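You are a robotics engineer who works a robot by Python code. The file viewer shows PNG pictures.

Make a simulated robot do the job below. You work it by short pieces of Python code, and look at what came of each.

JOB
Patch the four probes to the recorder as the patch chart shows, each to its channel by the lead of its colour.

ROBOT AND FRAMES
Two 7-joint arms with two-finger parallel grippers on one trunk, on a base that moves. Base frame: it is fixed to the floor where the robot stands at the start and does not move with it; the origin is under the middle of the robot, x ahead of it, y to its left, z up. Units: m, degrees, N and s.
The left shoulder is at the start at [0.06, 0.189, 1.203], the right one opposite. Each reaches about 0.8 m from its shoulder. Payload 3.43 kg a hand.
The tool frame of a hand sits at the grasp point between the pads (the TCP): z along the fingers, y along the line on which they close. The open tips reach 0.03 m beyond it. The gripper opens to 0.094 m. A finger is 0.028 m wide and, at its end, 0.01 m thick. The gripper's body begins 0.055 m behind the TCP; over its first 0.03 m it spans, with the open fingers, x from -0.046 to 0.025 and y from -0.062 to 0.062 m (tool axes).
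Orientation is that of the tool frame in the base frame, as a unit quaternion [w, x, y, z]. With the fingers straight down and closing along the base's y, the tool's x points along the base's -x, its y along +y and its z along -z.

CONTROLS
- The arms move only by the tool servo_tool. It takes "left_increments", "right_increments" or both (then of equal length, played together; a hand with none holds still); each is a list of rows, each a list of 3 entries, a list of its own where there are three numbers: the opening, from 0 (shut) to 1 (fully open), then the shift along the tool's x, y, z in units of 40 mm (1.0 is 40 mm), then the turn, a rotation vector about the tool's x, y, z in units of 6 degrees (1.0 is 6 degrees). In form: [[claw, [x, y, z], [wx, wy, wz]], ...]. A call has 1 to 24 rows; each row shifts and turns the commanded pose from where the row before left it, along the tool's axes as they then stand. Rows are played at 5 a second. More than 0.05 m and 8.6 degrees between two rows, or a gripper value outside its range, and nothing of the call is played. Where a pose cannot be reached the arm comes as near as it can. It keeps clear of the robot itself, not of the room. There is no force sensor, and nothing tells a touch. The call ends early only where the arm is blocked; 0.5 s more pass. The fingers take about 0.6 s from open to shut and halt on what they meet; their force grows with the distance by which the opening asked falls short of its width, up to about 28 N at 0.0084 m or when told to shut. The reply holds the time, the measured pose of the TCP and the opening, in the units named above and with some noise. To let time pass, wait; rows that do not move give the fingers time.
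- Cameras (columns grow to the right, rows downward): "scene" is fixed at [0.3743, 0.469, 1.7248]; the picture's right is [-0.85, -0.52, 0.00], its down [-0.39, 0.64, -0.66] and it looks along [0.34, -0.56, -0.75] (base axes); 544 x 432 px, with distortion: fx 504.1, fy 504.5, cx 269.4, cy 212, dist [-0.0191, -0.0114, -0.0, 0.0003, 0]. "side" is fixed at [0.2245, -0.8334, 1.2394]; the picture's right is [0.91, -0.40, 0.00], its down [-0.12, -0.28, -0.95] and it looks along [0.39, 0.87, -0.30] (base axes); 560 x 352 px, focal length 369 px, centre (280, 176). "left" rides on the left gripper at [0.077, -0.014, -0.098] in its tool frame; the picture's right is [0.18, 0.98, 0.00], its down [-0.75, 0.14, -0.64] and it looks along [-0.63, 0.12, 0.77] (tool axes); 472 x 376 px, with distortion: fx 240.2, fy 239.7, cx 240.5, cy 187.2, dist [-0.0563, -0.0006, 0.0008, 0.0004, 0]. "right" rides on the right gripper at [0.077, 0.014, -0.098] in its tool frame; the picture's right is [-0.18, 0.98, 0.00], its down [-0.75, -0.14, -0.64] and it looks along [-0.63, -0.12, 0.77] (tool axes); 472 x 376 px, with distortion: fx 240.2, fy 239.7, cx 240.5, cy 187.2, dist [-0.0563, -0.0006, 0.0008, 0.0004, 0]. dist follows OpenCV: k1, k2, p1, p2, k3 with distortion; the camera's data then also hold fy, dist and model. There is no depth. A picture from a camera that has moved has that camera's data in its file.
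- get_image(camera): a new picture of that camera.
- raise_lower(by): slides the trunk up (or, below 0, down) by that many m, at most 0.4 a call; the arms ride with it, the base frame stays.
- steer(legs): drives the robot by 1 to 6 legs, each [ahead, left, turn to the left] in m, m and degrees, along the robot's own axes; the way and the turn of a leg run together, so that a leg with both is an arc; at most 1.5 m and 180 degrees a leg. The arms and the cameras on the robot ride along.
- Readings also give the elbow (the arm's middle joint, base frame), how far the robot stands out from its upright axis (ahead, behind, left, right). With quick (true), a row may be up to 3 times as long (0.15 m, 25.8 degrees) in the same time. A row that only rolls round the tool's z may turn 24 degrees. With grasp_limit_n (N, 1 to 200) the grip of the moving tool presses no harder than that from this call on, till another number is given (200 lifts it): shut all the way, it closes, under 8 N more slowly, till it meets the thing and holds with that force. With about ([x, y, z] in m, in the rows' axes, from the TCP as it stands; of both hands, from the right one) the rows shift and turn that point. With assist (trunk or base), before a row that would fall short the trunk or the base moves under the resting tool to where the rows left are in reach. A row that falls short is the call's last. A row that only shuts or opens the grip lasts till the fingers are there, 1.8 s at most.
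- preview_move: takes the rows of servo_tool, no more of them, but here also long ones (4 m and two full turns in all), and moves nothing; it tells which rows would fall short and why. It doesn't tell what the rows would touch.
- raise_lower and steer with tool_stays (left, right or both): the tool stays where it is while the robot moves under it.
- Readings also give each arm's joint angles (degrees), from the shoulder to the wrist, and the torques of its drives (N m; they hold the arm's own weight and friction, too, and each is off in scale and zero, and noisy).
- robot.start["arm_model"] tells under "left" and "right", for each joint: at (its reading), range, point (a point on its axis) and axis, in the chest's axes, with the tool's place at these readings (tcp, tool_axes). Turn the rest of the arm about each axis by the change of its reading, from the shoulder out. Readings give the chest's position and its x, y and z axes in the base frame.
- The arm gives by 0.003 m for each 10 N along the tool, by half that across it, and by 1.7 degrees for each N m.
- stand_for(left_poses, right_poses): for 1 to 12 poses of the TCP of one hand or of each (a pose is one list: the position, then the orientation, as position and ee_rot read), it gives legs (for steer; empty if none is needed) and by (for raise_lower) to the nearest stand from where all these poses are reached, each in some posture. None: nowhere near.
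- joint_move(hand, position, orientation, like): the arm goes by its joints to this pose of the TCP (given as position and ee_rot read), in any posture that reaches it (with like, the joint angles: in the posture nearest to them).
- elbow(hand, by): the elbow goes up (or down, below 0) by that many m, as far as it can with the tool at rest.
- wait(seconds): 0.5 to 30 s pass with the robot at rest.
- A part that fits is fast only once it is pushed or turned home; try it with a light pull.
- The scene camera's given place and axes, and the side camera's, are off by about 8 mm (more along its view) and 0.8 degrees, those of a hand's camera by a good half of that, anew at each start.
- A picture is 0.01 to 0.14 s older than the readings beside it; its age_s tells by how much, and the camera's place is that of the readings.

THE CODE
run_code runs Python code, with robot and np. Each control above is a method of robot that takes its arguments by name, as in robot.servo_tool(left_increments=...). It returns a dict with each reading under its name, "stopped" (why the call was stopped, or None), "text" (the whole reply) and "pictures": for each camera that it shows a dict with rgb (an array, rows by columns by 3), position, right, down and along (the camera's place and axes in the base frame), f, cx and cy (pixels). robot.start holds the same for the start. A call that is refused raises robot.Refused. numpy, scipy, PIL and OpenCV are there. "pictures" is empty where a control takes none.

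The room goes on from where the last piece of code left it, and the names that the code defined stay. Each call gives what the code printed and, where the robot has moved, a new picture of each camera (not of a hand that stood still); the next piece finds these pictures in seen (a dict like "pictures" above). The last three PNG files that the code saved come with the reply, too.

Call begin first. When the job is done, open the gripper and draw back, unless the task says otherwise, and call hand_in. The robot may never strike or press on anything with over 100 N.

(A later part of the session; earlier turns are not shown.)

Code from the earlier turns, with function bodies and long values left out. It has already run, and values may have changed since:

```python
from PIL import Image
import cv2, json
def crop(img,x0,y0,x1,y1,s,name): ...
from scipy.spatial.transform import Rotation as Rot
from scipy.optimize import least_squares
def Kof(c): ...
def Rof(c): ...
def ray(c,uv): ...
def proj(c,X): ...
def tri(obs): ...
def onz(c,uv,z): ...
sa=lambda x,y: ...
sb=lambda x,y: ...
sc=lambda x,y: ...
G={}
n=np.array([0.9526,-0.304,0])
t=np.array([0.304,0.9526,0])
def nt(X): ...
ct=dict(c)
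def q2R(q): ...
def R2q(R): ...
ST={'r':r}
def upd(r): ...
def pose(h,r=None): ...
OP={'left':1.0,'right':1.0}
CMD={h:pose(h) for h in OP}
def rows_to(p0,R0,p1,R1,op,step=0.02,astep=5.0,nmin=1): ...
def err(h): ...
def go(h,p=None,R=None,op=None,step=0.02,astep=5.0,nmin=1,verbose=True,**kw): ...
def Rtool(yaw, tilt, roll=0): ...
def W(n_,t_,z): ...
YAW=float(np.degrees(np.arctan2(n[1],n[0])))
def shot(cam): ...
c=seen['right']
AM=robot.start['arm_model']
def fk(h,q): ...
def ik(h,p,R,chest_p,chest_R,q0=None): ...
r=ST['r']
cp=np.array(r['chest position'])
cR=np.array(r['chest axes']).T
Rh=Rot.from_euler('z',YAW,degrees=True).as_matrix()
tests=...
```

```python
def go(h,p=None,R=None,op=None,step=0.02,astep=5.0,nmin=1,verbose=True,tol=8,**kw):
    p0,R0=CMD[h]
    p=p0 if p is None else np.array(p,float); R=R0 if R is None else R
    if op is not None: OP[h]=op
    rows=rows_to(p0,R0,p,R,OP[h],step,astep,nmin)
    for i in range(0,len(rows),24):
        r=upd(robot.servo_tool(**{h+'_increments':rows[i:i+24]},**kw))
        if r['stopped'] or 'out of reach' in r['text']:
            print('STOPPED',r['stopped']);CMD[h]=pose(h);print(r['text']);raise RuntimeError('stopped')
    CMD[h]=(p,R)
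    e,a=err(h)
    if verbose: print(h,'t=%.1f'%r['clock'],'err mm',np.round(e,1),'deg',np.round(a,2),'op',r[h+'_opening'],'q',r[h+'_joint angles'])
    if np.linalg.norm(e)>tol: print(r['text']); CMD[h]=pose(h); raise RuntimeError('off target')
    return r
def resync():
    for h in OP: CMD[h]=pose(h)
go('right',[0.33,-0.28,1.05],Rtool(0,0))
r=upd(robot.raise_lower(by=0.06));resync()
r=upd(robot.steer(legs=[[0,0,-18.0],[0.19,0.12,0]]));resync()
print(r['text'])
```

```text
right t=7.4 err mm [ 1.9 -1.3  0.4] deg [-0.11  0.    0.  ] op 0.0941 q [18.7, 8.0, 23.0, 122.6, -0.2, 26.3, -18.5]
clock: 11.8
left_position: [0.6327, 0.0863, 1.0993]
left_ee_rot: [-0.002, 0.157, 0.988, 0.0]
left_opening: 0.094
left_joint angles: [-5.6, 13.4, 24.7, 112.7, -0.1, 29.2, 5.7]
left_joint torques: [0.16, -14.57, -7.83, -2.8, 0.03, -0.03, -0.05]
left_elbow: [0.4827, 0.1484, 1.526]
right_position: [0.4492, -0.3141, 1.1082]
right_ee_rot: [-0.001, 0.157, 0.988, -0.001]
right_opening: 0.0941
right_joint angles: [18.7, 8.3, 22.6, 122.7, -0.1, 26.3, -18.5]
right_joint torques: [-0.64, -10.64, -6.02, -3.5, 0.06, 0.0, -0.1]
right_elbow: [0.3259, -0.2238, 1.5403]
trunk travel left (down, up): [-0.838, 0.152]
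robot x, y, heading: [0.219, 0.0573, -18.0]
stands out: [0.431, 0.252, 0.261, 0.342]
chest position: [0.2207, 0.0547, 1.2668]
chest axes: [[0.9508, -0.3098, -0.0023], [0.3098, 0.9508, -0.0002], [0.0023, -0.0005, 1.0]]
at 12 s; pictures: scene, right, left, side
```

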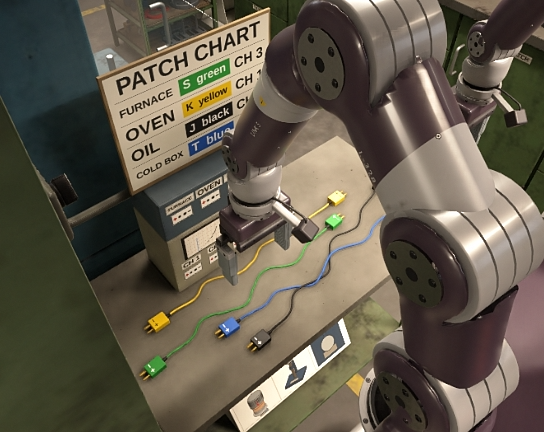

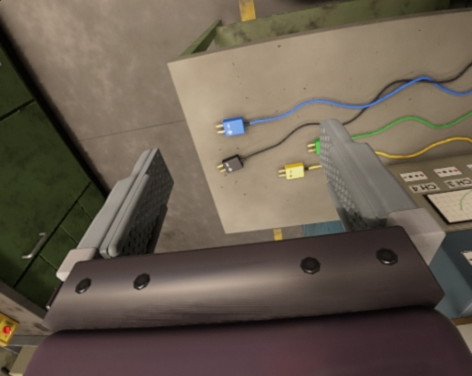

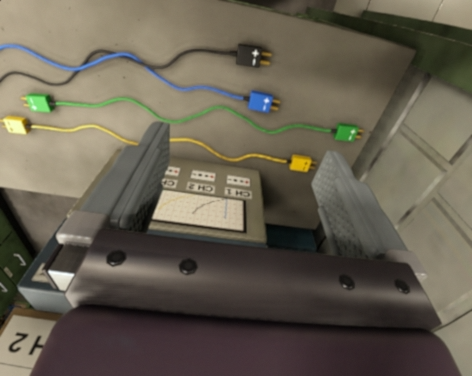

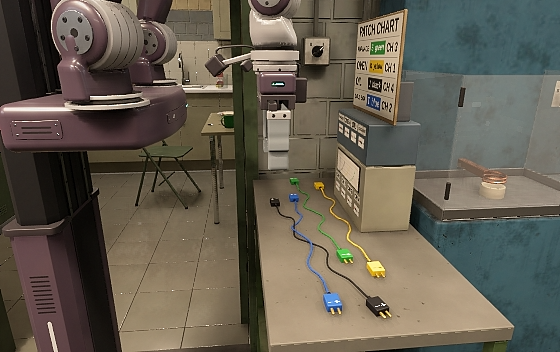

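```python
VIEWS=[]
def view(h,tag=''):
    c=shot(h);r=ST['r'];p,R=pose(h)
    v=dict(c);v.update(h=h,tag=tag,p=p,R=R,q=r[h+'_joint angles'],chest=r['chest position'],cmd=CMD[h],op=r[h+'_opening'])
    VIEWS.append(v);return v
def up(img,s=2.5,box=None,name='a.png',rot=True):
    im=Image.fromarray(np.asarray(img).astype(np.uint8))
    if box: im=im.crop(box)
    im=im.resize((int(im.width*s),int(im.height*s)),Image.BICUBIC)
    if rot: im=im.rotate(180)
    if name: im.save(name)
    return im
view('left','start');view('right','start')
go('left',W(0.63,0.23,1.08),Rtool(YAW,25))
upd(robot.wait(seconds=0.5));v=view('left');up(v['rgb'],name='a.png')
go('left',W(0.66,0.23,0.92),Rtool(YAW,25))
upd(robot.wait(seconds=0.5));v=view('left');up(v['rgb'],name='b.png')
for v in VIEWS: print(v['h'],v['R'].T@(v['position']-v['p']),np.degrees(Rot.from_matrix(v['R'].T@Rof(v)).as_rotvec()))
```

```text
left t=14.2 err mm [-2.4  1.5  1.5] deg [-0.15 -0.01 -0.25] op 0.094 q [-14.5, -7.6, 63.7, 93.3, -45.3, 8.6, 58.4]
left t=17.0 err mm [-1.3  0.9  0.8] deg [-0.04 -0.03 -0.23] op 0.094 q [-13.2, 13.4, 95.9, 44.3, -71.5, 5.9, 83.6]
left [ 0.0774 -0.0155 -0.0971] [-33.2901 -27.5551  75.8436]
right [ 0.0769  0.0149 -0.0995] [-29.0361 -34.8697  96.0201]
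left [ 0.0769 -0.0145 -0.0983] [-33.303  -27.6052  75.803 ]
left [ 0.0784 -0.0142 -0.0984] [-33.1463 -27.4991  75.9231]
at 17 s; pictures: scene, left, side, a.png, b.png
```

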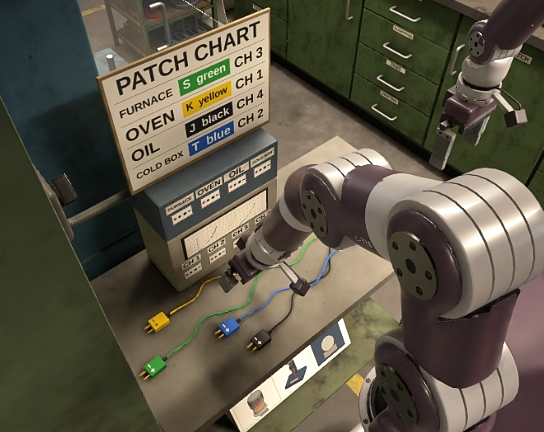

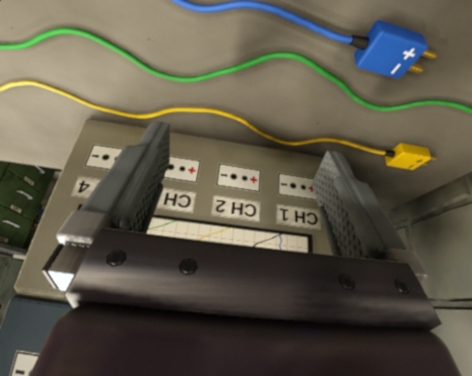

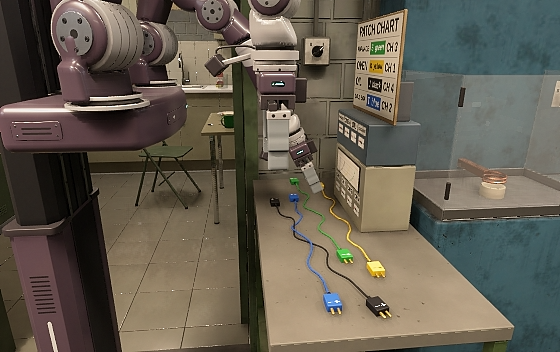

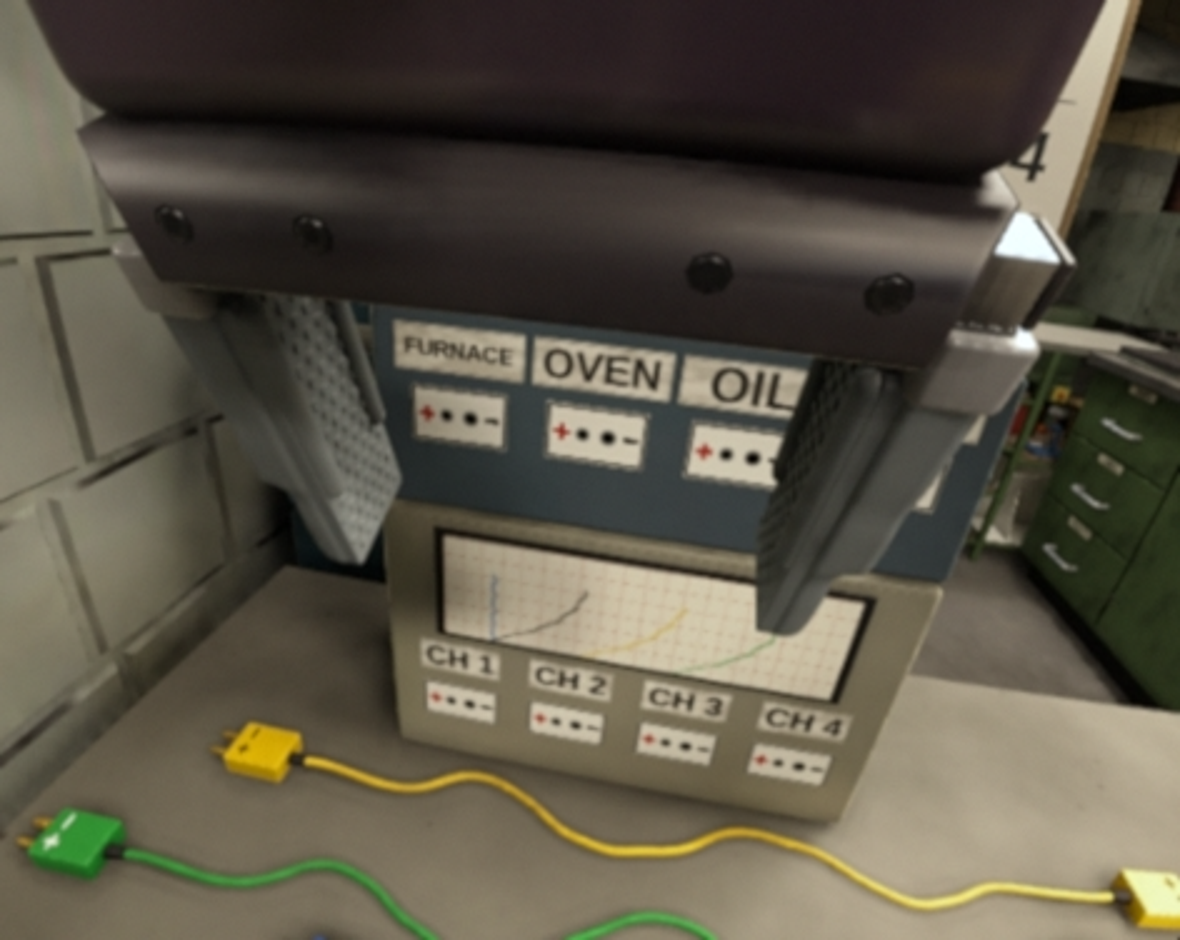

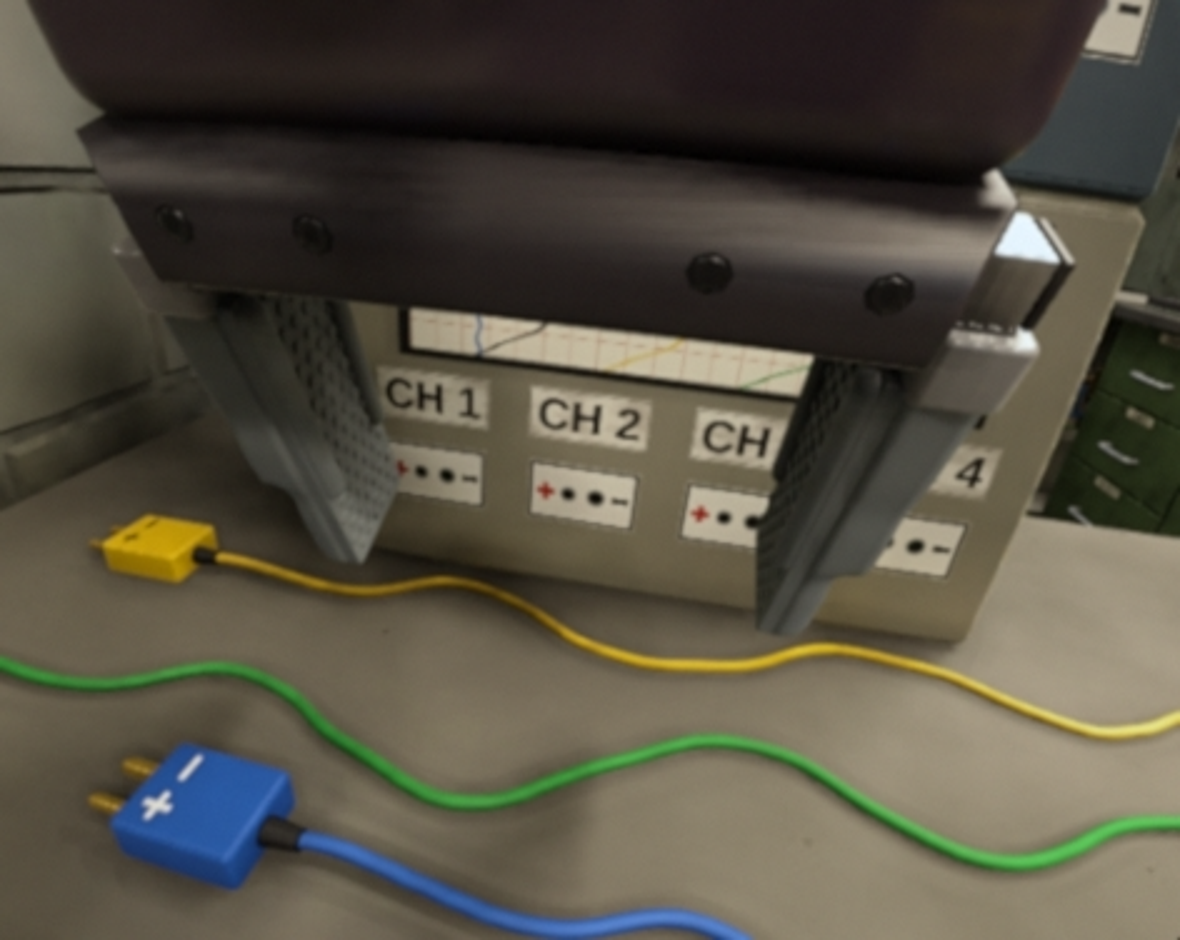

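```python
def prev(h,p,R):
    p0,R0=CMD[h];rows=rows_to(p0,R0,np.array(p),R,OP[h],0.04,8)
    return robot.preview_move(**{h+'_increments':rows[:24]})['text']
print(prev('left',W(0.69,0.265,0.91),Rtool(YAW,25)))
poses=[(0.69,0.265,0.91,0,25,0),(0.68,0.20,0.90,0,32,0),(0.67,0.14,0.92,0,25,0),(0.65,0.26,0.93,-22,25,0),(0.64,0.27,0.98,-15,10,12),(0.65,0.17,0.94,22,25,0),(0.62,0.18,0.98,15,20,-12),(0.60,0.22,1.00,0,38,0),(0.66,0.22,1.0,0,12,0),(0.67,0.24,1.08,0,28,0),(0.65,0.27,1.09,-20,25,0),(0.65,0.16,1.09,20,25,0)]
for a,b,z,yw,tl,rl in poses:
    go('left',W(a,b,z),Rtool(YAW+yw,tl,rl));upd(robot.wait(seconds=0.5));view('left','cal')
ims=[up(v['rgb'],1,name=None) for v in VIEWS[-12:]]
M=Image.new('RGB',(472*4,376*3))
for i,im in enumerate(ims): M.paste(im,(472*(i%4),376*(i//4)))
M.save('a.png')
```

```text
every row is in reach
left t=18.6 err mm [-2.3  1.4  1.3] deg [-0.02  0.08 -0.23] op 0.094 q [-6.4, 23.1, 85.9, 45.1, -72.5, 2.9, 78.5]
left t=20.4 err mm [-0.9  0.8  1.2] deg [ 0.1   0.14 -0.11] op 0.094 q [-18.3, 23.0, 96.0, 34.8, -113.7, 10.7, 130.1]
left t=22.4 err mm [-0.8  1.5  0.8] deg [ 0.1  -0.14  0.17] op 0.094 q [-26.7, 32.1, 64.9, 61.8, -97.8, 11.3, 122.8]
left t=24.9 err mm [-0.8  0.5  1.7] deg [ 0.29 -0.04 -0.01] op 0.094 q [-2.5, 9.0, 96.4, 49.5, -99.3, -7.9, 81.8]
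left t=27.0 err mm [-0.7  0.9  0.9] deg [ 0.28 -0.04  0.1 ] op 0.094 q [-11.1, 37.7, 24.4, 105.4, -82.2, 11.5, 76.5]
left t=29.6 err mm [-1.5  0.7  0.6] deg [0.17 0.16 0.2 ] op 0.094 q [-28.0, 29.1, 60.4, 71.3, -81.8, 19.2, 129.1]
left t=31.3 err mm [0.3 1.3 1.1] deg [-0.23 -0.21 -0.03] op 0.094 q [-19.9, 2.2, 82.8, 71.8, -95.5, 2.1, 132.3]
left t=33.5 err mm [-1.2  1.5  2.5] deg [-0.14  0.12  0.13] op 0.094 q [-21.3, -14.2, 95.7, 81.4, -144.3, 22.8, 164.1]
STOPPED None
clock: 36.0
left_position: [0.6906, 0.0121, 1.001]
left_ee_rot: [0.121, 0.152, 0.981, -0.02]
left_opening: 0.094
left_joint angles: [-13.4, 53.0, -8.8, 122.0, -92.1, 3.2, 105.5]
left_joint torques: [-0.35, -19.19, -7.05, -1.92, -0.22, 0.18, 0.07]
left_elbow: [0.5585, 0.0809, 1.4538]
left hand out of reach, approached as far as the arm can: row 6 (row 6: the arm can't take that pose from this posture; short by 0.005 m and 2.0 degrees)
right_position: [0.4478, -0.3136, 1.1083]
right_ee_rot: [-0.001, 0.157, 0.988, 0.0]
right_opening: 0.0941
right_joint angles: [18.7, 8.0, 24.1, 122.0, -0.1, 25.8, -18.6]
right_joint torques: [-0.82, -10.31, -6.02, -3.53, 0.09, -0.05, -0.07]
right_elbow: [0.3291, -0.225, 1.5432]
left joints allow a turn about the tool's z of: [270.0, -140.0]
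trunk travel left (down, up): [-0.841, 0.149]
robot x, y, heading: [0.2189, 0.0573, -18.1]
stands out: [0.493, 0.252, 0.267, 0.343]
chest position: [0.2203, 0.0544, 1.2707]
chest axes: [[0.9508, -0.3099, -0.0017], [0.3099, 0.9508, 0.0006], [0.0015, -0.0011, 1.0]]
Traceback (most recent call last):
  File "code9", line 8, in <module>
    go('left',W(a,b,z),Rtool(YAW+yw,tl,rl));upd(robot.wait(seconds=0.5));view('left','cal')
    ~~^^^^^^^^^^^^^^^^^^^^^^^^^^^^^^^^^^^^^
  File "code7", line 10, in go
    print('STOPPED',r['stopped']);CMD[h]=pose(h);print(r['text']);raise RuntimeError('stopped')
                                                                  ^^^^^^^^^^^^^^^^^^^^^^^^^^^^^
RuntimeError: stopped
at 36 s; pictures: scene, left, side
```

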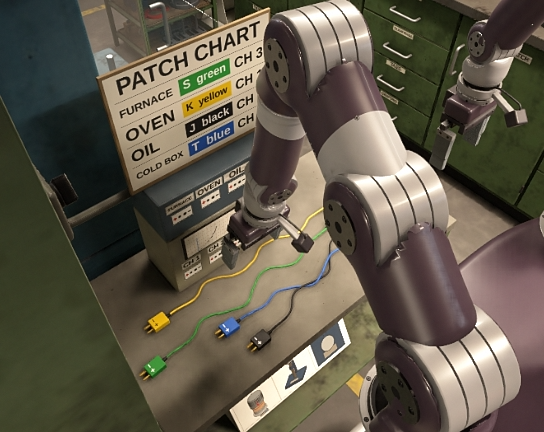

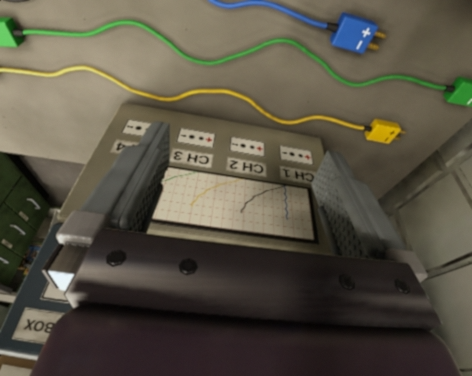

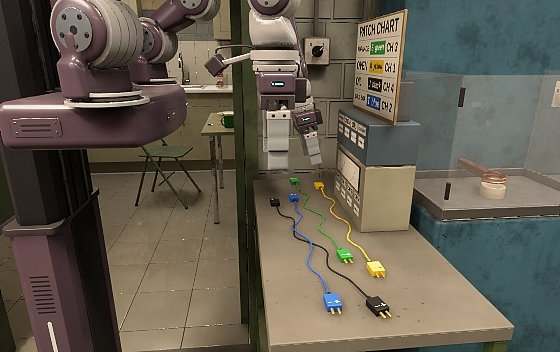

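```python
upd(robot.wait(seconds=0.5));view('left','cal')
for a,b,z,yw,tl,rl in poses[9:]:
    go('left',W(a,b,z),Rtool(YAW+yw,tl,rl),step=0.015,astep=4);upd(robot.wait(seconds=0.5));view('left','cal')
ims=[up(v['rgb'],1,name=None) for v in VIEWS[-12:]]
M=Image.new('RGB',(472*4,376*3))
for i,im in enumerate(ims): M.paste(im,(472*(i%4),376*(i//4)))
M.save('a.png')
def ortho(c,O,ex,ey,w,h,res):
    xs=np.arange(-w/2,w/2,res)+res/2;ys=np.arange(-h/2,h/2,res)+res/2
    X=O+xs[None,:,None]*ex+ys[:,None,None]*ey
    uv=proj(c,X.reshape(-1,3)).reshape(len(ys),len(xs),2).astype(np.float32)
    return cv2.remap(np.asarray(c['rgb']),uv[...,0],uv[...,1],cv2.INTER_CUBIC)
Z=np.array([0,0,1.])
o1=ortho(VIEWS[4],G['ch1'],-t,-Z,0.07,0.05,0.0001);o2=ortho(VIEWS[4],G['ch2'],-t,-Z,0.07,0.05,0.0001)
o3=ortho(VIEWS[5],G['ch2'],-t,-Z,0.07,0.05,0.0001);o4=ortho(VIEWS[13],G['oven'],-t,-Z,0.07,0.05,0.0001)
Image.fromarray(np.vstack([np.hstack([o1,o2]),np.hstack([o3,o4])])).save('b.png')
```

```text
left t=38.8 err mm [-1.6  0.8 -0.5] deg [-0.03  0.24 -0.11] op 0.094 q [-11.5, 18.2, 25.2, 112.7, -122.9, 6.4, 133.6]
left t=41.1 err mm [-0.9 -0.3  0.7] deg [-0.26  0.07  0.11] op 0.094 q [-1.1, -1.0, 50.7, 98.4, -135.0, -11.2, 118.9]
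left t=44.4 err mm [-2.4 -1.6  0.4] deg [0.06 0.04 0.06] op 0.094 q [-29.3, 38.5, -8.0, 123.2, -64.3, 20.9, 109.6]
at 45 s; pictures: scene, left, side, a.png, b.png
```

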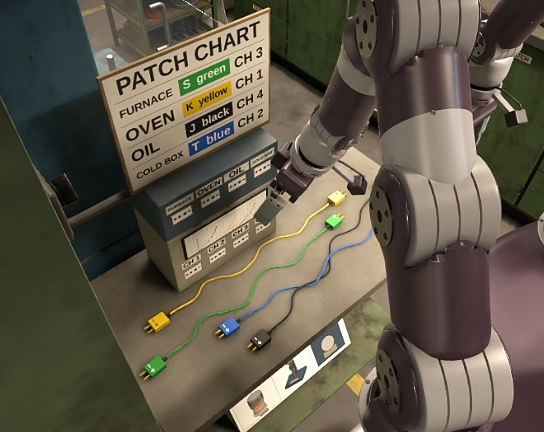

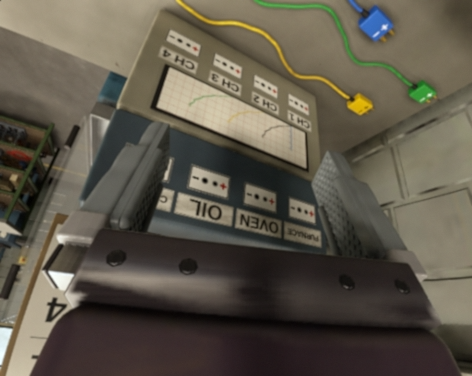

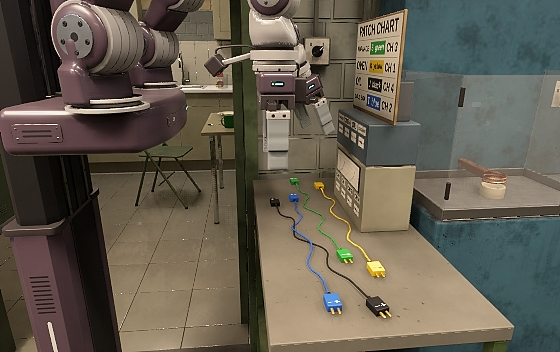

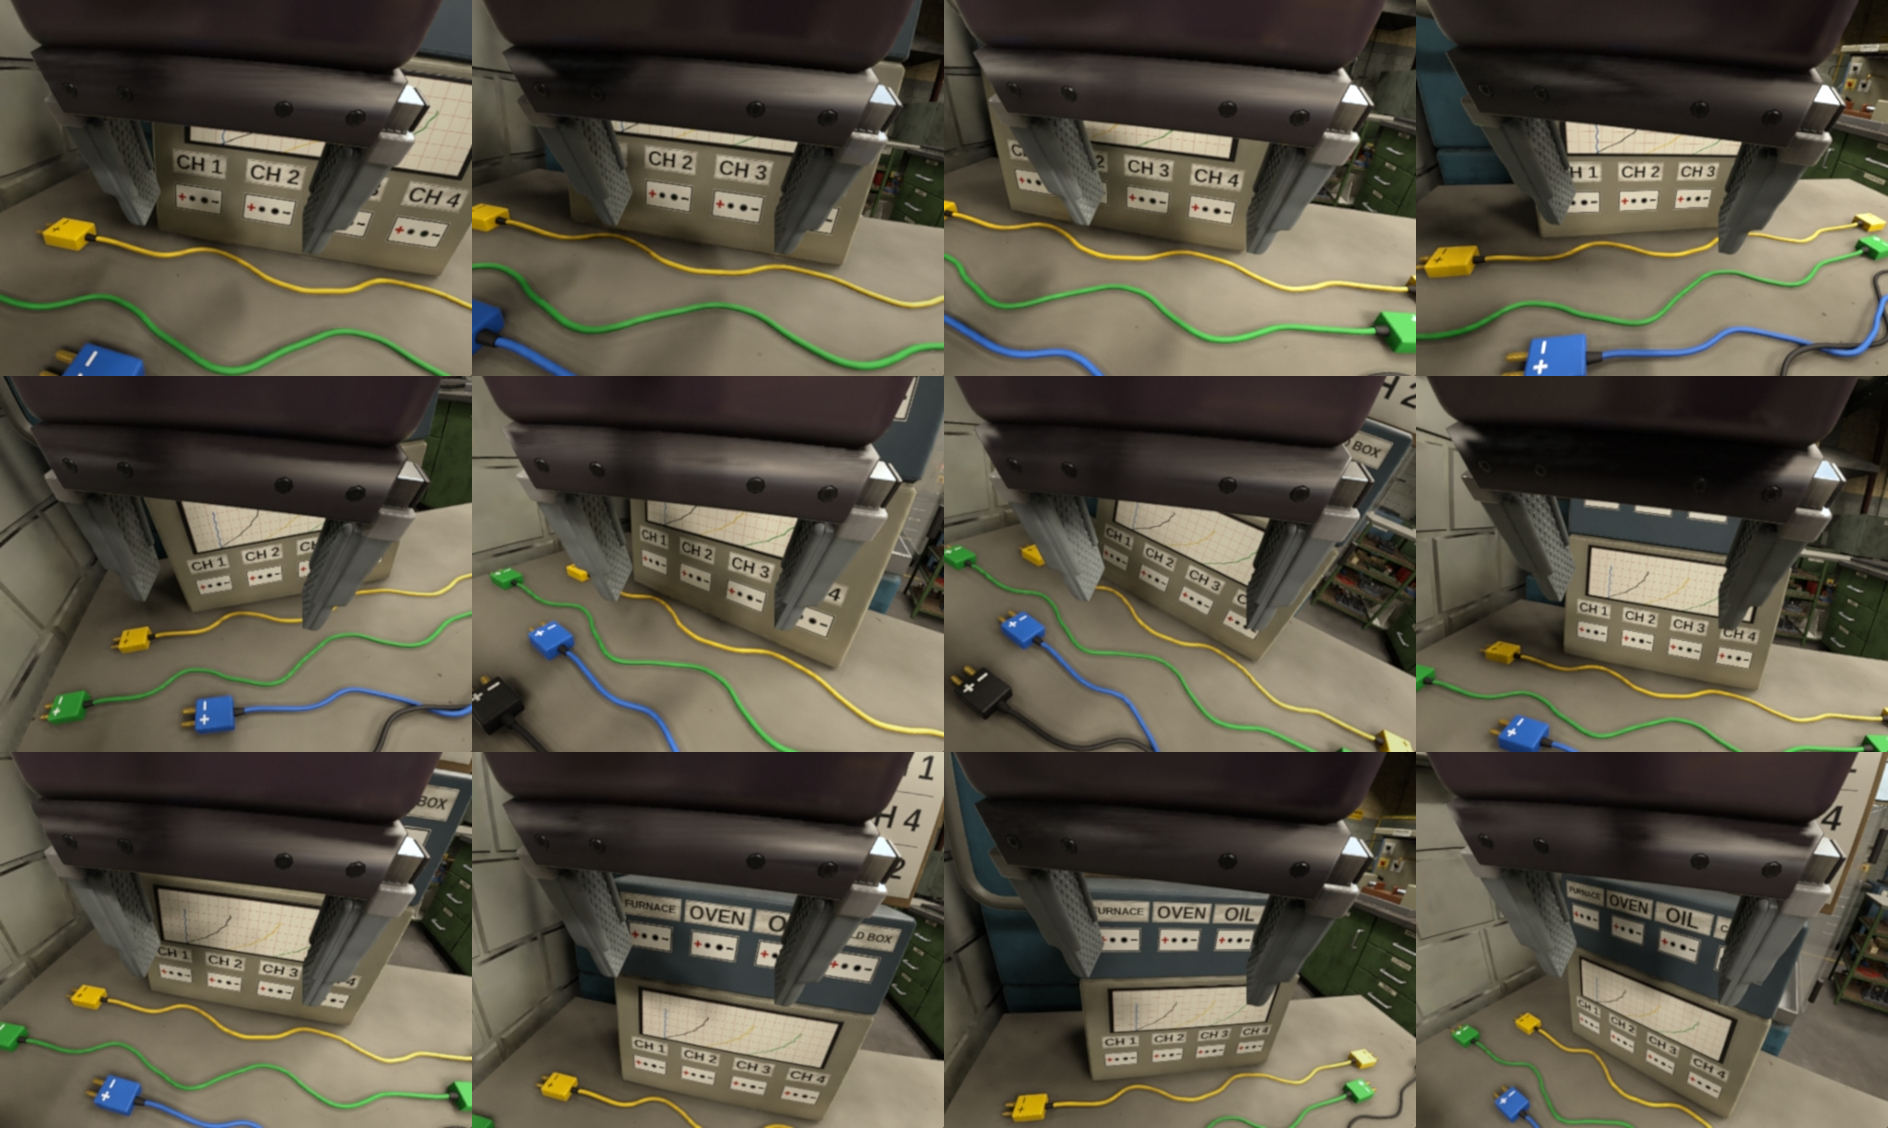

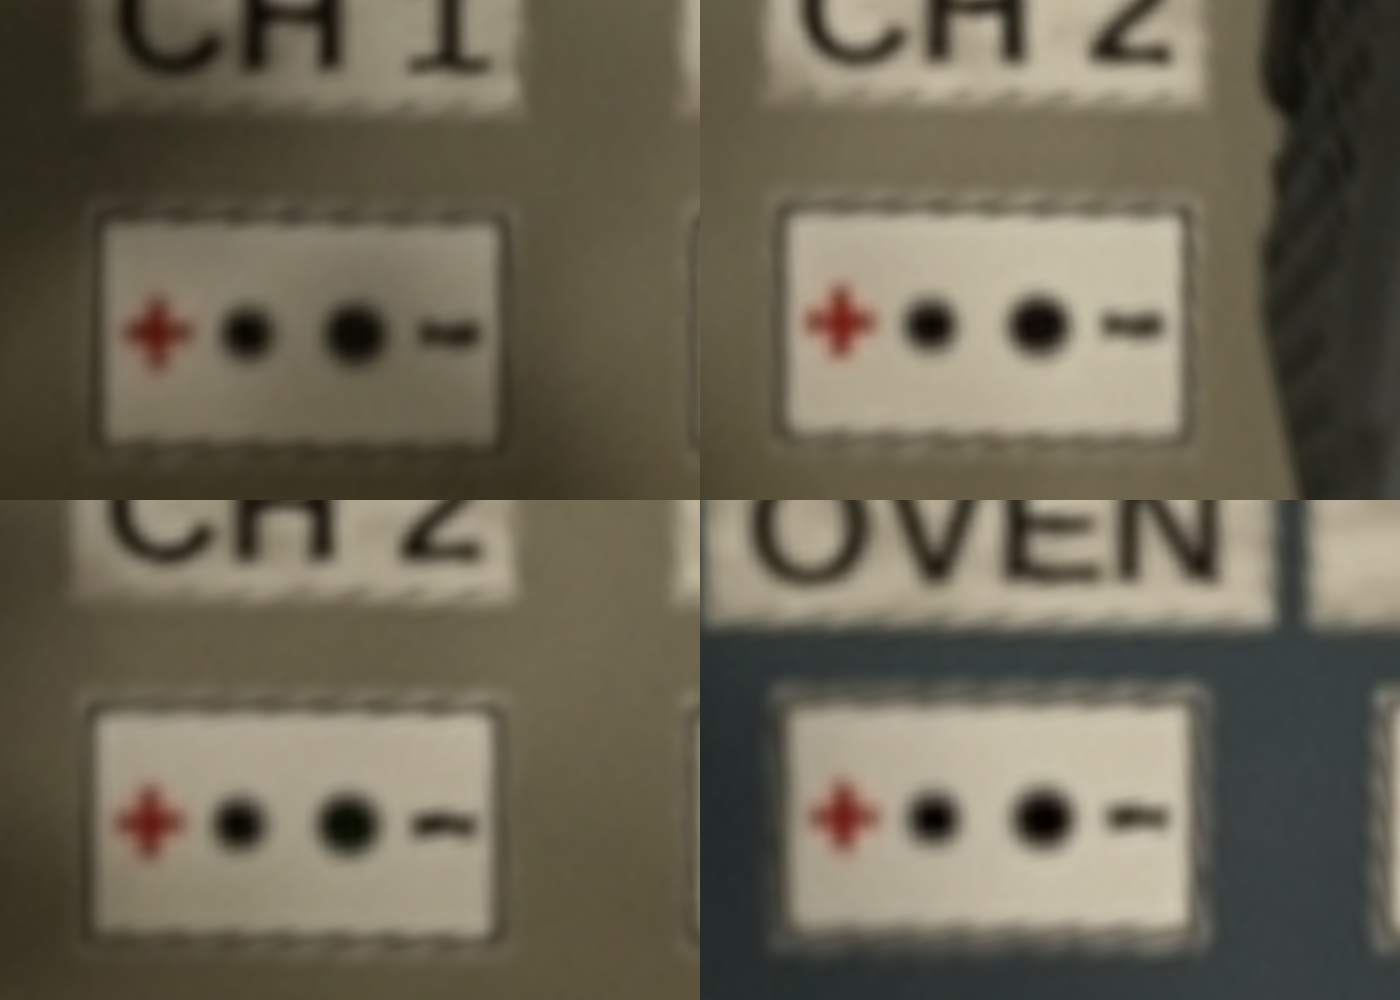

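```python
from scipy import ndimage as ndi
SN=['ch1','ch2','ch3','ch4','furn','oven','oil','cold']
res=0.00025
def sock_template(res=0.05):
    xs=np.arange(-30,30,res)+res/2;ys=np.arange(-20,20,res)+res/2
    X,Y=np.meshgrid(xs,ys)
    d=((X+5.5)**2+Y**2<2.5**2)|((X-5.5)**2+Y**2<3.0**2)
    d=d.astype(np.float32)
    d+=0.8*(((abs(X+14.5)<3.6)&(abs(Y)<0.8))|((abs(X+14.5)<0.8)&(abs(Y)<3.6)))
    d+=1.0*((abs(X-14.7)<3)&(abs(Y)<0.8))
    plate=((abs(X)<20)&(abs(Y)<11.2)).astype(np.float32)
    return d,plate
_d,_p=sock_template()
TD=cv2.resize(_d,(240,160),interpolation=cv2.INTER_AREA);TP=cv2.resize(_p,(240,160),interpolation=cv2.INTER_AREA)
def find_sock(c,O,ex,search=0.012,minc=0.8):
    uv=proj(c,O)[0];H,Wd=c['rgb'].shape[:2]
    if (O-c['position'])@c['along']<0.05 or not(10<uv[0]<Wd-10 and 8<uv[1]<H-8): return None
    w,h=0.044+2*search,0.026+2*search
    o=ortho(c,O,ex,-Z,w,h,res)[...,1].astype(np.float32)
    T=ndi.gaussian_filter((0.4+0.6*TP)*(1-TD),4)[28:132,32:208]
    m=cv2.matchTemplate(o,T.astype(np.float32),cv2.TM_CCOEFF_NORMED)
    _,mx,_,loc=cv2.minMaxLoc(m)
    if mx<0.55: return None
    O1=O+ex*((loc[0]+88)*res-w/2)-Z*((loc[1]+52)*res-h/2)
    o=ortho(c,O1,ex,-Z,0.036,0.014,res)[...,1].astype(float)
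    yy,xx=np.mgrid[0:o.shape[0],0:o.shape[1]].astype(float);xx-=(o.shape[1]-1)/2;yy-=(o.shape[0]-1)/2
    def model(p):
        B=ndi.gaussian_filter(TD,(abs(p[3]),abs(p[2])))
        D=ndi.map_coordinates(B,[yy-p[1]+79.5,xx*p[4]-p[0]+119.5],order=1)
        A=np.stack([np.ones_like(D),xx/70,yy/28,D,D*xx/70],-1).reshape(-1,5)
        co=np.linalg.lstsq(A,o.ravel(),rcond=None)[0]
        return A@co-o.ravel()
    s=least_squares(model,[0,0,4,4,1],diff_step=1e-2,x_scale=[1,1,1,1,.02],max_nfev=20,method='lm') if False else least_squares(lambda p:model(p-[10,10,0,0,0]),[10,10,4,4,1],diff_step=2e-3,x_scale=[1,1,1,1,.02],max_nfev=20)
    p=s.x-[10,10,0,0,0];qual=1-np.var(s.fun)/np.var(o)
    if qual<minc: return None
    O2=O1+ex*p[0]*res-Z*p[1]*res
    return proj(c,O2)[0],qual,mx,p[4]
for v in VIEWS:
    v['obs']={}
    for k in SN:
        f=find_sock(v,G[k],-t)
        if f is not None and f[1]>0.9 and f[2]>0.75: v['obs'][k]=f[0]
        if f is not None: print(k,np.round(f[1:],3),end='; ')
    print()
```

```text
ch1 [0.944 0.899 0.985]; ch2 [0.968 0.931 0.988]; 
ch3 [0.91  0.932 0.998]; ch4 [0.937 0.943 1.004]; 
ch1 [0.973 0.967 1.   ]; ch2 [0.977 0.967 0.997]; ch3 [0.97  0.961 0.99 ]; ch4 [0.971 0.965 0.983]; furn [0.981 0.924 0.997]; oven [0.983 0.985 0.996]; 
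ch1 [0.976 0.837 1.004]; ch2 [0.985 0.951 1.004]; ch4 [0.803 0.554 0.949]; 
ch1 [0.95  0.906 1.005]; ch2 [0.978 0.946 1.005]; ch4 [0.977 0.966 0.99 ]; 
ch2 [0.981 0.917 1.   ]; ch3 [0.982 0.969 0.99 ]; 
ch1 [0.81  0.723 1.015]; ch3 [0.964 0.945 1.   ]; ch4 [0.986 0.973 0.998]; 
ch1 [0.844 0.637 0.984]; ch2 [0.981 0.976 1.   ]; ch3 [0.979 0.971 0.997]; 
ch1 [0.981 0.953 1.014]; ch2 [0.972 0.969 1.004]; 
ch1 [0.963 0.951 0.996]; ch2 [0.974 0.958 0.993]; ch3 [0.975 0.909 0.985]; ch4 [0.825 0.592 0.963]; 
ch1 [0.968 0.93  0.993]; ch2 [0.985 0.86  0.987]; ch3 [0.972 0.975 0.987]; 
ch1 [0.981 0.948 0.998]; ch2 [0.981 0.978 0.995]; ch3 [0.979 0.975 0.988]; ch4 [0.981 0.982 0.988]; 
ch1 [0.968 0.965 0.991]; ch2 [0.952 0.962 0.984]; ch3 [0.975 0.966 1.   ]; 
ch1 [0.977 0.968 0.997]; ch2 [0.967 0.969 0.992]; ch3 [0.968 0.968 0.989]; ch4 [0.981 0.975 0.989]; furn [0.975 0.909 0.993]; oven [0.984 0.958 0.998]; cold [0.95  0.917 0.995]; 
ch1 [0.968 0.961 1.001]; ch2 [0.968 0.957 0.991]; ch3 [0.957 0.953 0.988]; ch4 [0.957 0.949 0.982]; furn [0.902 0.876 0.98 ]; oven [0.985 0.989 0.994]; oil [0.976 0.983 1.001]; 
ch1 [0.944 0.935 0.982]; ch2 [0.965 0.953 0.991]; ch3 [0.966 0.964 0.99 ]; ch4 [0.979 0.972 0.991]; furn [0.97  0.961 0.999]; oven [0.981 0.927 0.998]; oil [0.979 0.93  0.997];
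at 45 s; pictures: none, as the robot has not moved
```

```python
def mount_nom(h):
    vs=[v for v in VIEWS if v['h']==h]
    Rm=Rot.from_matrix(np.array([v['R'].T@Rof(v) for v in vs])).mean().as_matrix()
    return np.array([0.077,-0.014 if h=='left' else 0.014,-0.098]),Rm
MN={h:mount_nom(h) for h in OP}
print(MN)
for v in VIEWS:
    if v['h']=='left':
        pm,Rm=MN['left'];Rt=Rof(v)@Rm.T;pt=v['position']-Rt@pm
        print(np.round((v['p']-pt)*1000,1),np.round((pt-v['cmd'][0])*1000,1),np.round(np.degrees(Rot.from_matrix(v['R']@Rt.T).as_rotvec()),2),np.round(np.degrees(Rot.from_matrix(Rt@v['cmd'][1].T).as_rotvec()),2))
def toolpose(v,src='cam'):
    pm,Rm=MN[v['h']]
    if src=='cam': Rt=Rof(v)@Rm.T; return v['position']-Rt@pm,Rt
    if src=='read': return v['p'],v['R']
    if src=='cmd': return v['cmd']
def mkcam(v,p,R,he):
    pm,Rm=MN[v['h']]
    Rc=R@Rm@Rot.from_rotvec(he[3:]).as_matrix()
    c=dict(v);c.update(position=p+R@(pm+he[:3]),right=Rc[:,0],down=Rc[:,1],along=Rc[:,2]);return c
def sockets(pp):
    yaw=pp[3];nn=np.array([np.cos(yaw),np.sin(yaw),0]);tt=np.array([-nn[1],nn[0],0])
    S={}
    for i,k in enumerate(SN):
        S[k]=pp[:3]+tt*(1.5-i%4)*pp[4]+(i//4)*(Z*pp[5]+nn*pp[6]+tt*pp[7])
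    return S,nn,tt
pp0=np.r_[(G['ch2']+G['ch3'])/2,np.radians(YAW),0.062,0.175,0,0]
LV=[v for v in VIEWS if v['h']=='left']
for src in ['cam','read','cmd']:
    def f(x):
        S,_,_=sockets(x[6:]);out=[]
        for v in LV:
            c=mkcam(v,*toolpose(v,src),x[:6])
            for k,uv in v['obs'].items(): out+=list(proj(c,S[k])[0]-uv)
        return np.r_[out,x[:3]/0.004*0.3,x[3:6]/0.008*0.3]
    s=least_squares(f,np.r_[np.zeros(6),pp0],loss='soft_l1',f_scale=0.5)
    print(src,'rms',np.sqrt(np.mean(s.fun[:-6]**2)),s.x[:3]*1000,np.degrees(s.x[3:6]),s.x[6:],np.degrees(s.x[9]))
```

```text
{'left': (array([ 0.077, -0.014, -0.098]), array([[ 0.1847, -0.7534, -0.631 ],
       [ 0.9828,  0.1419,  0.1183],
       [ 0.0004, -0.642 ,  0.7667]])), 'right': (array([ 0.077,  0.014, -0.098]), array([[-0.1834, -0.7534, -0.6315],
       [ 0.983 , -0.1411, -0.1171],
       [-0.0009, -0.6422,  0.7665]]))}
[0.8 1.1 0.9] [-0.8 -1.1 -0.9] [-0.04  0.02 -0.06] [ 0.04 -0.02  0.06]
[ 0.1  0.3 -0.4] [-2.5  1.2  1.6] [ 0.03  0.05 -0.08] [-0.05 -0.08 -0.25]
[ 1.6 -0.3  0.5] [-2.5  1.2  0.8] [-0.04 -0.12  0.  ] [-0.02 -0.02 -0.23]
[-0.2  1.2  1.1] [-1.9 -0.   0.2] [-0.02  0.11 -0.02] [ 0.01 -0.   -0.19]
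[ 0.9  0.5 -0.3] [-1.7  0.4  1.6] [-0.06  0.1  -0.09] [ 0.06  0.06 -0.06]
[ 1.5  1.5 -1.4] [-1.1 -0.2  1.6] [-0.01  0.01  0.  ] [ 0.02 -0.14  0.04]
[1.  0.6 1.4] [-1.8 -0.2  0.2] [0.01 0.04 0.05] [ 0.29 -0.09 -0.06]
[ 1.1 -0.2 -1.6] [-1.6  0.8  2.8] [0.11 0.02 0.04] [ 0.17 -0.06  0.07]
[0.7 1.1 0.1] [-2.  -0.1  0.6] [ 0.   -0.12 -0.08] [0.11 0.28 0.03]
[1.6 0.2 0.8] [-1.7  0.3 -0.1] [-0.09 -0.1   0.06] [-0.03 -0.11 -0.07]
[0.9 1.  1.3] [-1.7  0.6  0.7] [-0.03 -0.03 -0.02] [-0.    0.14  0.19]
[0.9 1.7 0.3] [-0.6 -1.9  0.2] [-0.04 -0.03  0.1 ] [ 0.02 -0.08 -0.1 ]
[ 1.5  1.  -1.1] [-3.  -0.2  0.6] [ 0.09 -0.01 -0.13] [-0.12  0.25  0.03]
[1.8 0.6 0.5] [-2.7 -0.9  0.1] [0.09 0.01 0.17] [-0.26  0.06  0.1 ]
[-0.2 -0.  -0.4] [-2.4 -1.1  0.9] [0.12 0.   0.1 ] [-0.06  0.04 -0.04]
cam rms 0.4408833846987061 [ 3.9677 -2.4003 -0.0323] [-0.2395 -0.1765 -0.1505] [ 0.7821 -0.0328  0.8639 -0.3136  0.0622  0.1759 -0.0004  0.0003] -17.96823410026665
read rms 0.3483021244999001 [ 0.0987 -4.631  -0.4495] [ 0.0144 -0.1006 -0.2668] [ 0.783  -0.0343  0.8665 -0.3119  0.0618  0.1744  0.0009  0.0005] -17.869489387323085
cmd rms 0.6325082949669496 [ 5.3483 -1.6981 -0.4309] [-0.2384 -0.3599 -0.289 ] [ 0.7834 -0.0327  0.8627 -0.3148  0.0623  0.1761 -0.0001  0.0011] -18.03766385058088
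at 45 s; pictures: none, as the robot has not moved
```

```python
def jm(h,p,R,like=None):
    kw={} if like is None else {'like':[float(x) for x in like]}
    r=upd(robot.joint_move(hand=h,position=[float(x) for x in p],orientation=R2q(R),**kw))
    if r['stopped']: print(r['text']);CMD[h]=pose(h);raise RuntimeError('stopped')
    CMD[h]=(np.array(p,float),R);e,a=err(h)
    print(h,'jm t=%.1f'%r['clock'],np.round(e,1),np.round(a,2),r[h+'_joint angles']);return r
def settle(): return upd(robot.wait(seconds=0.5))
go('left',W(0.58,0.22,1.06),Rtool(YAW,10),step=0.015,astep=4)
jm('left',W(0.585,0.28,0.99),Rtool(YAW,0),like=[-10,35,25,95,0,25,10])
n0=len(VIEWS)
for a,b,z,yw,tl in [(0.60,0.29,0.95,0,0),(0.60,0.30,0.94,90,0),(0.60,0.29,0.95,140,0),(0.60,0.29,0.95,-80,0),(0.60,0.16,0.96,0,0),(0.64,0.33,0.96,60,0)]:
    go('left',W(a,b,z),Rtool(YAW+yw,tl),astep=7);settle();view('left','top')
ims=[up(v['rgb'],1.4,name=None) for v in VIEWS[n0:]]
w,h_=ims[0].size
M=Image.new('RGB',(w*3,h_*2))
for i,im in enumerate(ims): M.paste(im,(w*(i%3),h_*(i//3)))
M.save('a.png')
```

```text
left t=46.8 err mm [-0.6  0.1  0.5] deg [-0.21 -0.19 -0.1 ] op 0.094 q [-16.7, 36.8, -10.2, 138.2, -27.7, 6.0, 44.3]
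left jm t=48.5 [-0.9  0.5 -0.4] [0.13 0.1  0.21] [-4.5, 29.1, 29.4, 107.2, 0.0, 14.3, 5.0]
left t=49.5 err mm [-1.3  0.6 -1. ] deg [0.04 0.23 0.21] op 0.094 q [-2.5, 37.4, 31.5, 99.5, 0.1, 11.6, 2.8]
left t=53.8 err mm [-0.7 -1.3 -0.2] deg [-0.04  0.25 -0.03] op 0.094 q [-1.0, 38.9, 32.2, 98.1, 0.6, 10.9, 90.6]
left t=56.4 err mm [-0.5  0.8 -0.1] deg [0.06 0.1  0.16] op 0.094 q [-2.6, 37.2, 31.9, 99.0, 0.0, 11.9, 143.0]
STOPPED None
clock: 59.5
left_position: [0.6592, 0.0946, 0.9497]
left_ee_rot: [0.006, 0.983, -0.184, 0.0]
left_opening: 0.094
left_joint angles: [-2.2, 51.4, 5.4, 115.8, 5.9, 7.1, 173.1]
left_joint torques: [0.18, -17.63, -6.74, -1.74, -0.02, 0.04, -0.02]
left_elbow: [0.5928, 0.123, 1.418]
left hand out of reach, approached as far as the arm can: row 6 (row 6: joint 7 at its end (1 is at the shoulder); short by 0.001 m and 4.0 degrees)
right_position: [0.4478, -0.3133, 1.1088]
right_ee_rot: [0.0, 0.157, 0.988, -0.001]
right_opening: 0.0941
right_joint angles: [18.7, 24.2, -7.4, 139.5, -0.1, 23.6, -18.6]
right_joint torques: [-0.94, -9.9, -4.78, -3.71, 0.08, -0.04, -0.14]
right_elbow: [0.3317, -0.2296, 1.5467]
left joints allow a turn about the tool's z of: [340.0, 0.0]
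trunk travel left (down, up): [-0.835, 0.155]
robot x, y, heading: [0.2189, 0.0573, -18.1]
stands out: [0.512, 0.252, 0.256, 0.343]
chest position: [0.2208, 0.0558, 1.2617]
chest axes: [[0.9508, -0.3099, -0.0017], [0.3099, 0.9508, 0.0004], [0.0015, -0.0009, 1.0]]
Traceback (most recent call last):
  File "code13", line 13, in <module>
    go('left',W(a,b,z),Rtool(YAW+yw,tl),astep=7);settle();view('left','top')
    ~~^^^^^^^^^^^^^^^^^^^^^^^^^^^^^^^^^^^^^^^^^^
  File "code7", line 10, in go
    print('STOPPED',r['stopped']);CMD[h]=pose(h);print(r['text']);raise RuntimeError('stopped')
                                                                  ^^^^^^^^^^^^^^^^^^^^^^^^^^^^^
RuntimeError: stopped
at 60 s; pictures: scene, left, side
```

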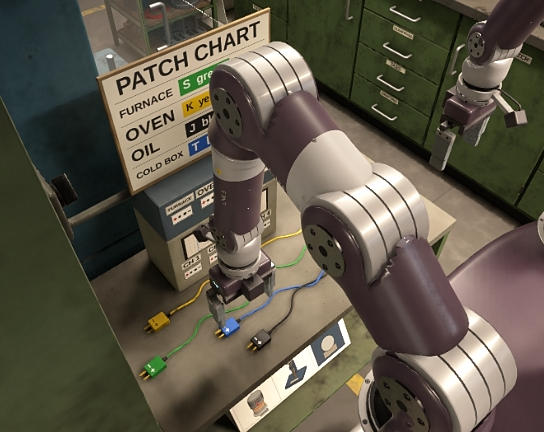

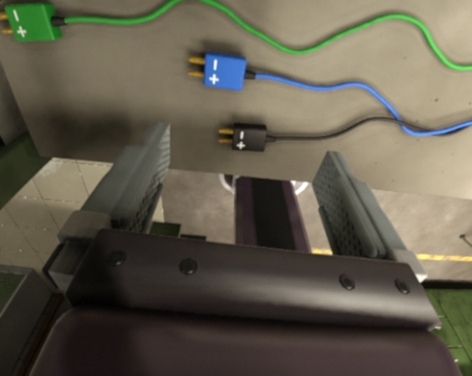

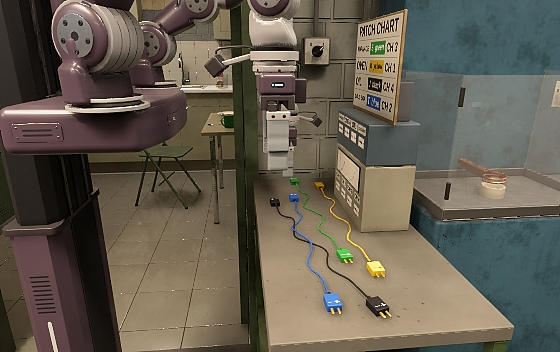

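```python
settle();view('left','top')
go('left',W(0.60,0.29,0.95),Rtool(YAW+50,0),astep=8)
for a,b,z,yw,tl in [(0.60,0.29,0.95,-80,0),(0.60,0.16,0.96,0,0),(0.64,0.33,0.96,60,0)]:
    go('left',W(a,b,z),Rtool(YAW+yw,tl),astep=8);settle();view('left','top')
def mosaic(vs,s=1.3,cols=3,name='a.png'):
    ims=[up(v['rgb'],s,name=None) for v in vs];w,h_=ims[0].size
    M=Image.new('RGB',(w*cols,h_*((len(ims)+cols-1)//cols)))
    for i,im in enumerate(ims): M.paste(im,(w*(i%cols),h_*(i//cols)))
    M.save(name)
mosaic(VIEWS[n0:]);print(n0,len(VIEWS))
HE={'left':np.r_[0.0001,-0.0046,-0.00045,np.radians([0.014,-0.1,-0.267])],'right':np.zeros(6)}
def cam(v): return mkcam(v,v['p'],v['R'],HE[v['h']])
ims=[ortho(cam(v),W(0.6225,0.307,0.838),-t,-n,0.08,0.05,0.0002) for v in [VIEWS[7],VIEWS[8]]+VIEWS[n0:]]
Image.fromarray(np.vstack([np.hstack(ims[i*3:i*3+3]) for i in range(3)])).save('b.png')
```

```text
left t=63.8 err mm [ 0.9  0.  -0.5] deg [ 0.    0.   -0.36] op 0.094 q [-2.6, 48.8, 11.0, 112.2, 0.5, 8.0, 52.2]
left t=67.5 err mm [ 1.   0.2 -0.5] deg [ 0.01  0.16 -0.33] op 0.094 q [-2.5, 47.1, 14.1, 110.2, 0.9, 8.6, -78.3]
left t=70.8 err mm [ 0.  -0.1 -1.7] deg [ 0.    0.   -0.36] op 0.094 q [-22.9, 47.9, 12.5, 104.8, -0.2, 14.7, 23.0]
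left t=73.5 err mm [ 1.2  1.5 -0.3] deg [-0.28 -0.23  0.15] op 0.094 q [3.8, 48.4, 12.8, 102.0, 0.8, 16.5, 55.8]
16 23
at 74 s; pictures: scene, left, side, a.png, b.png
```

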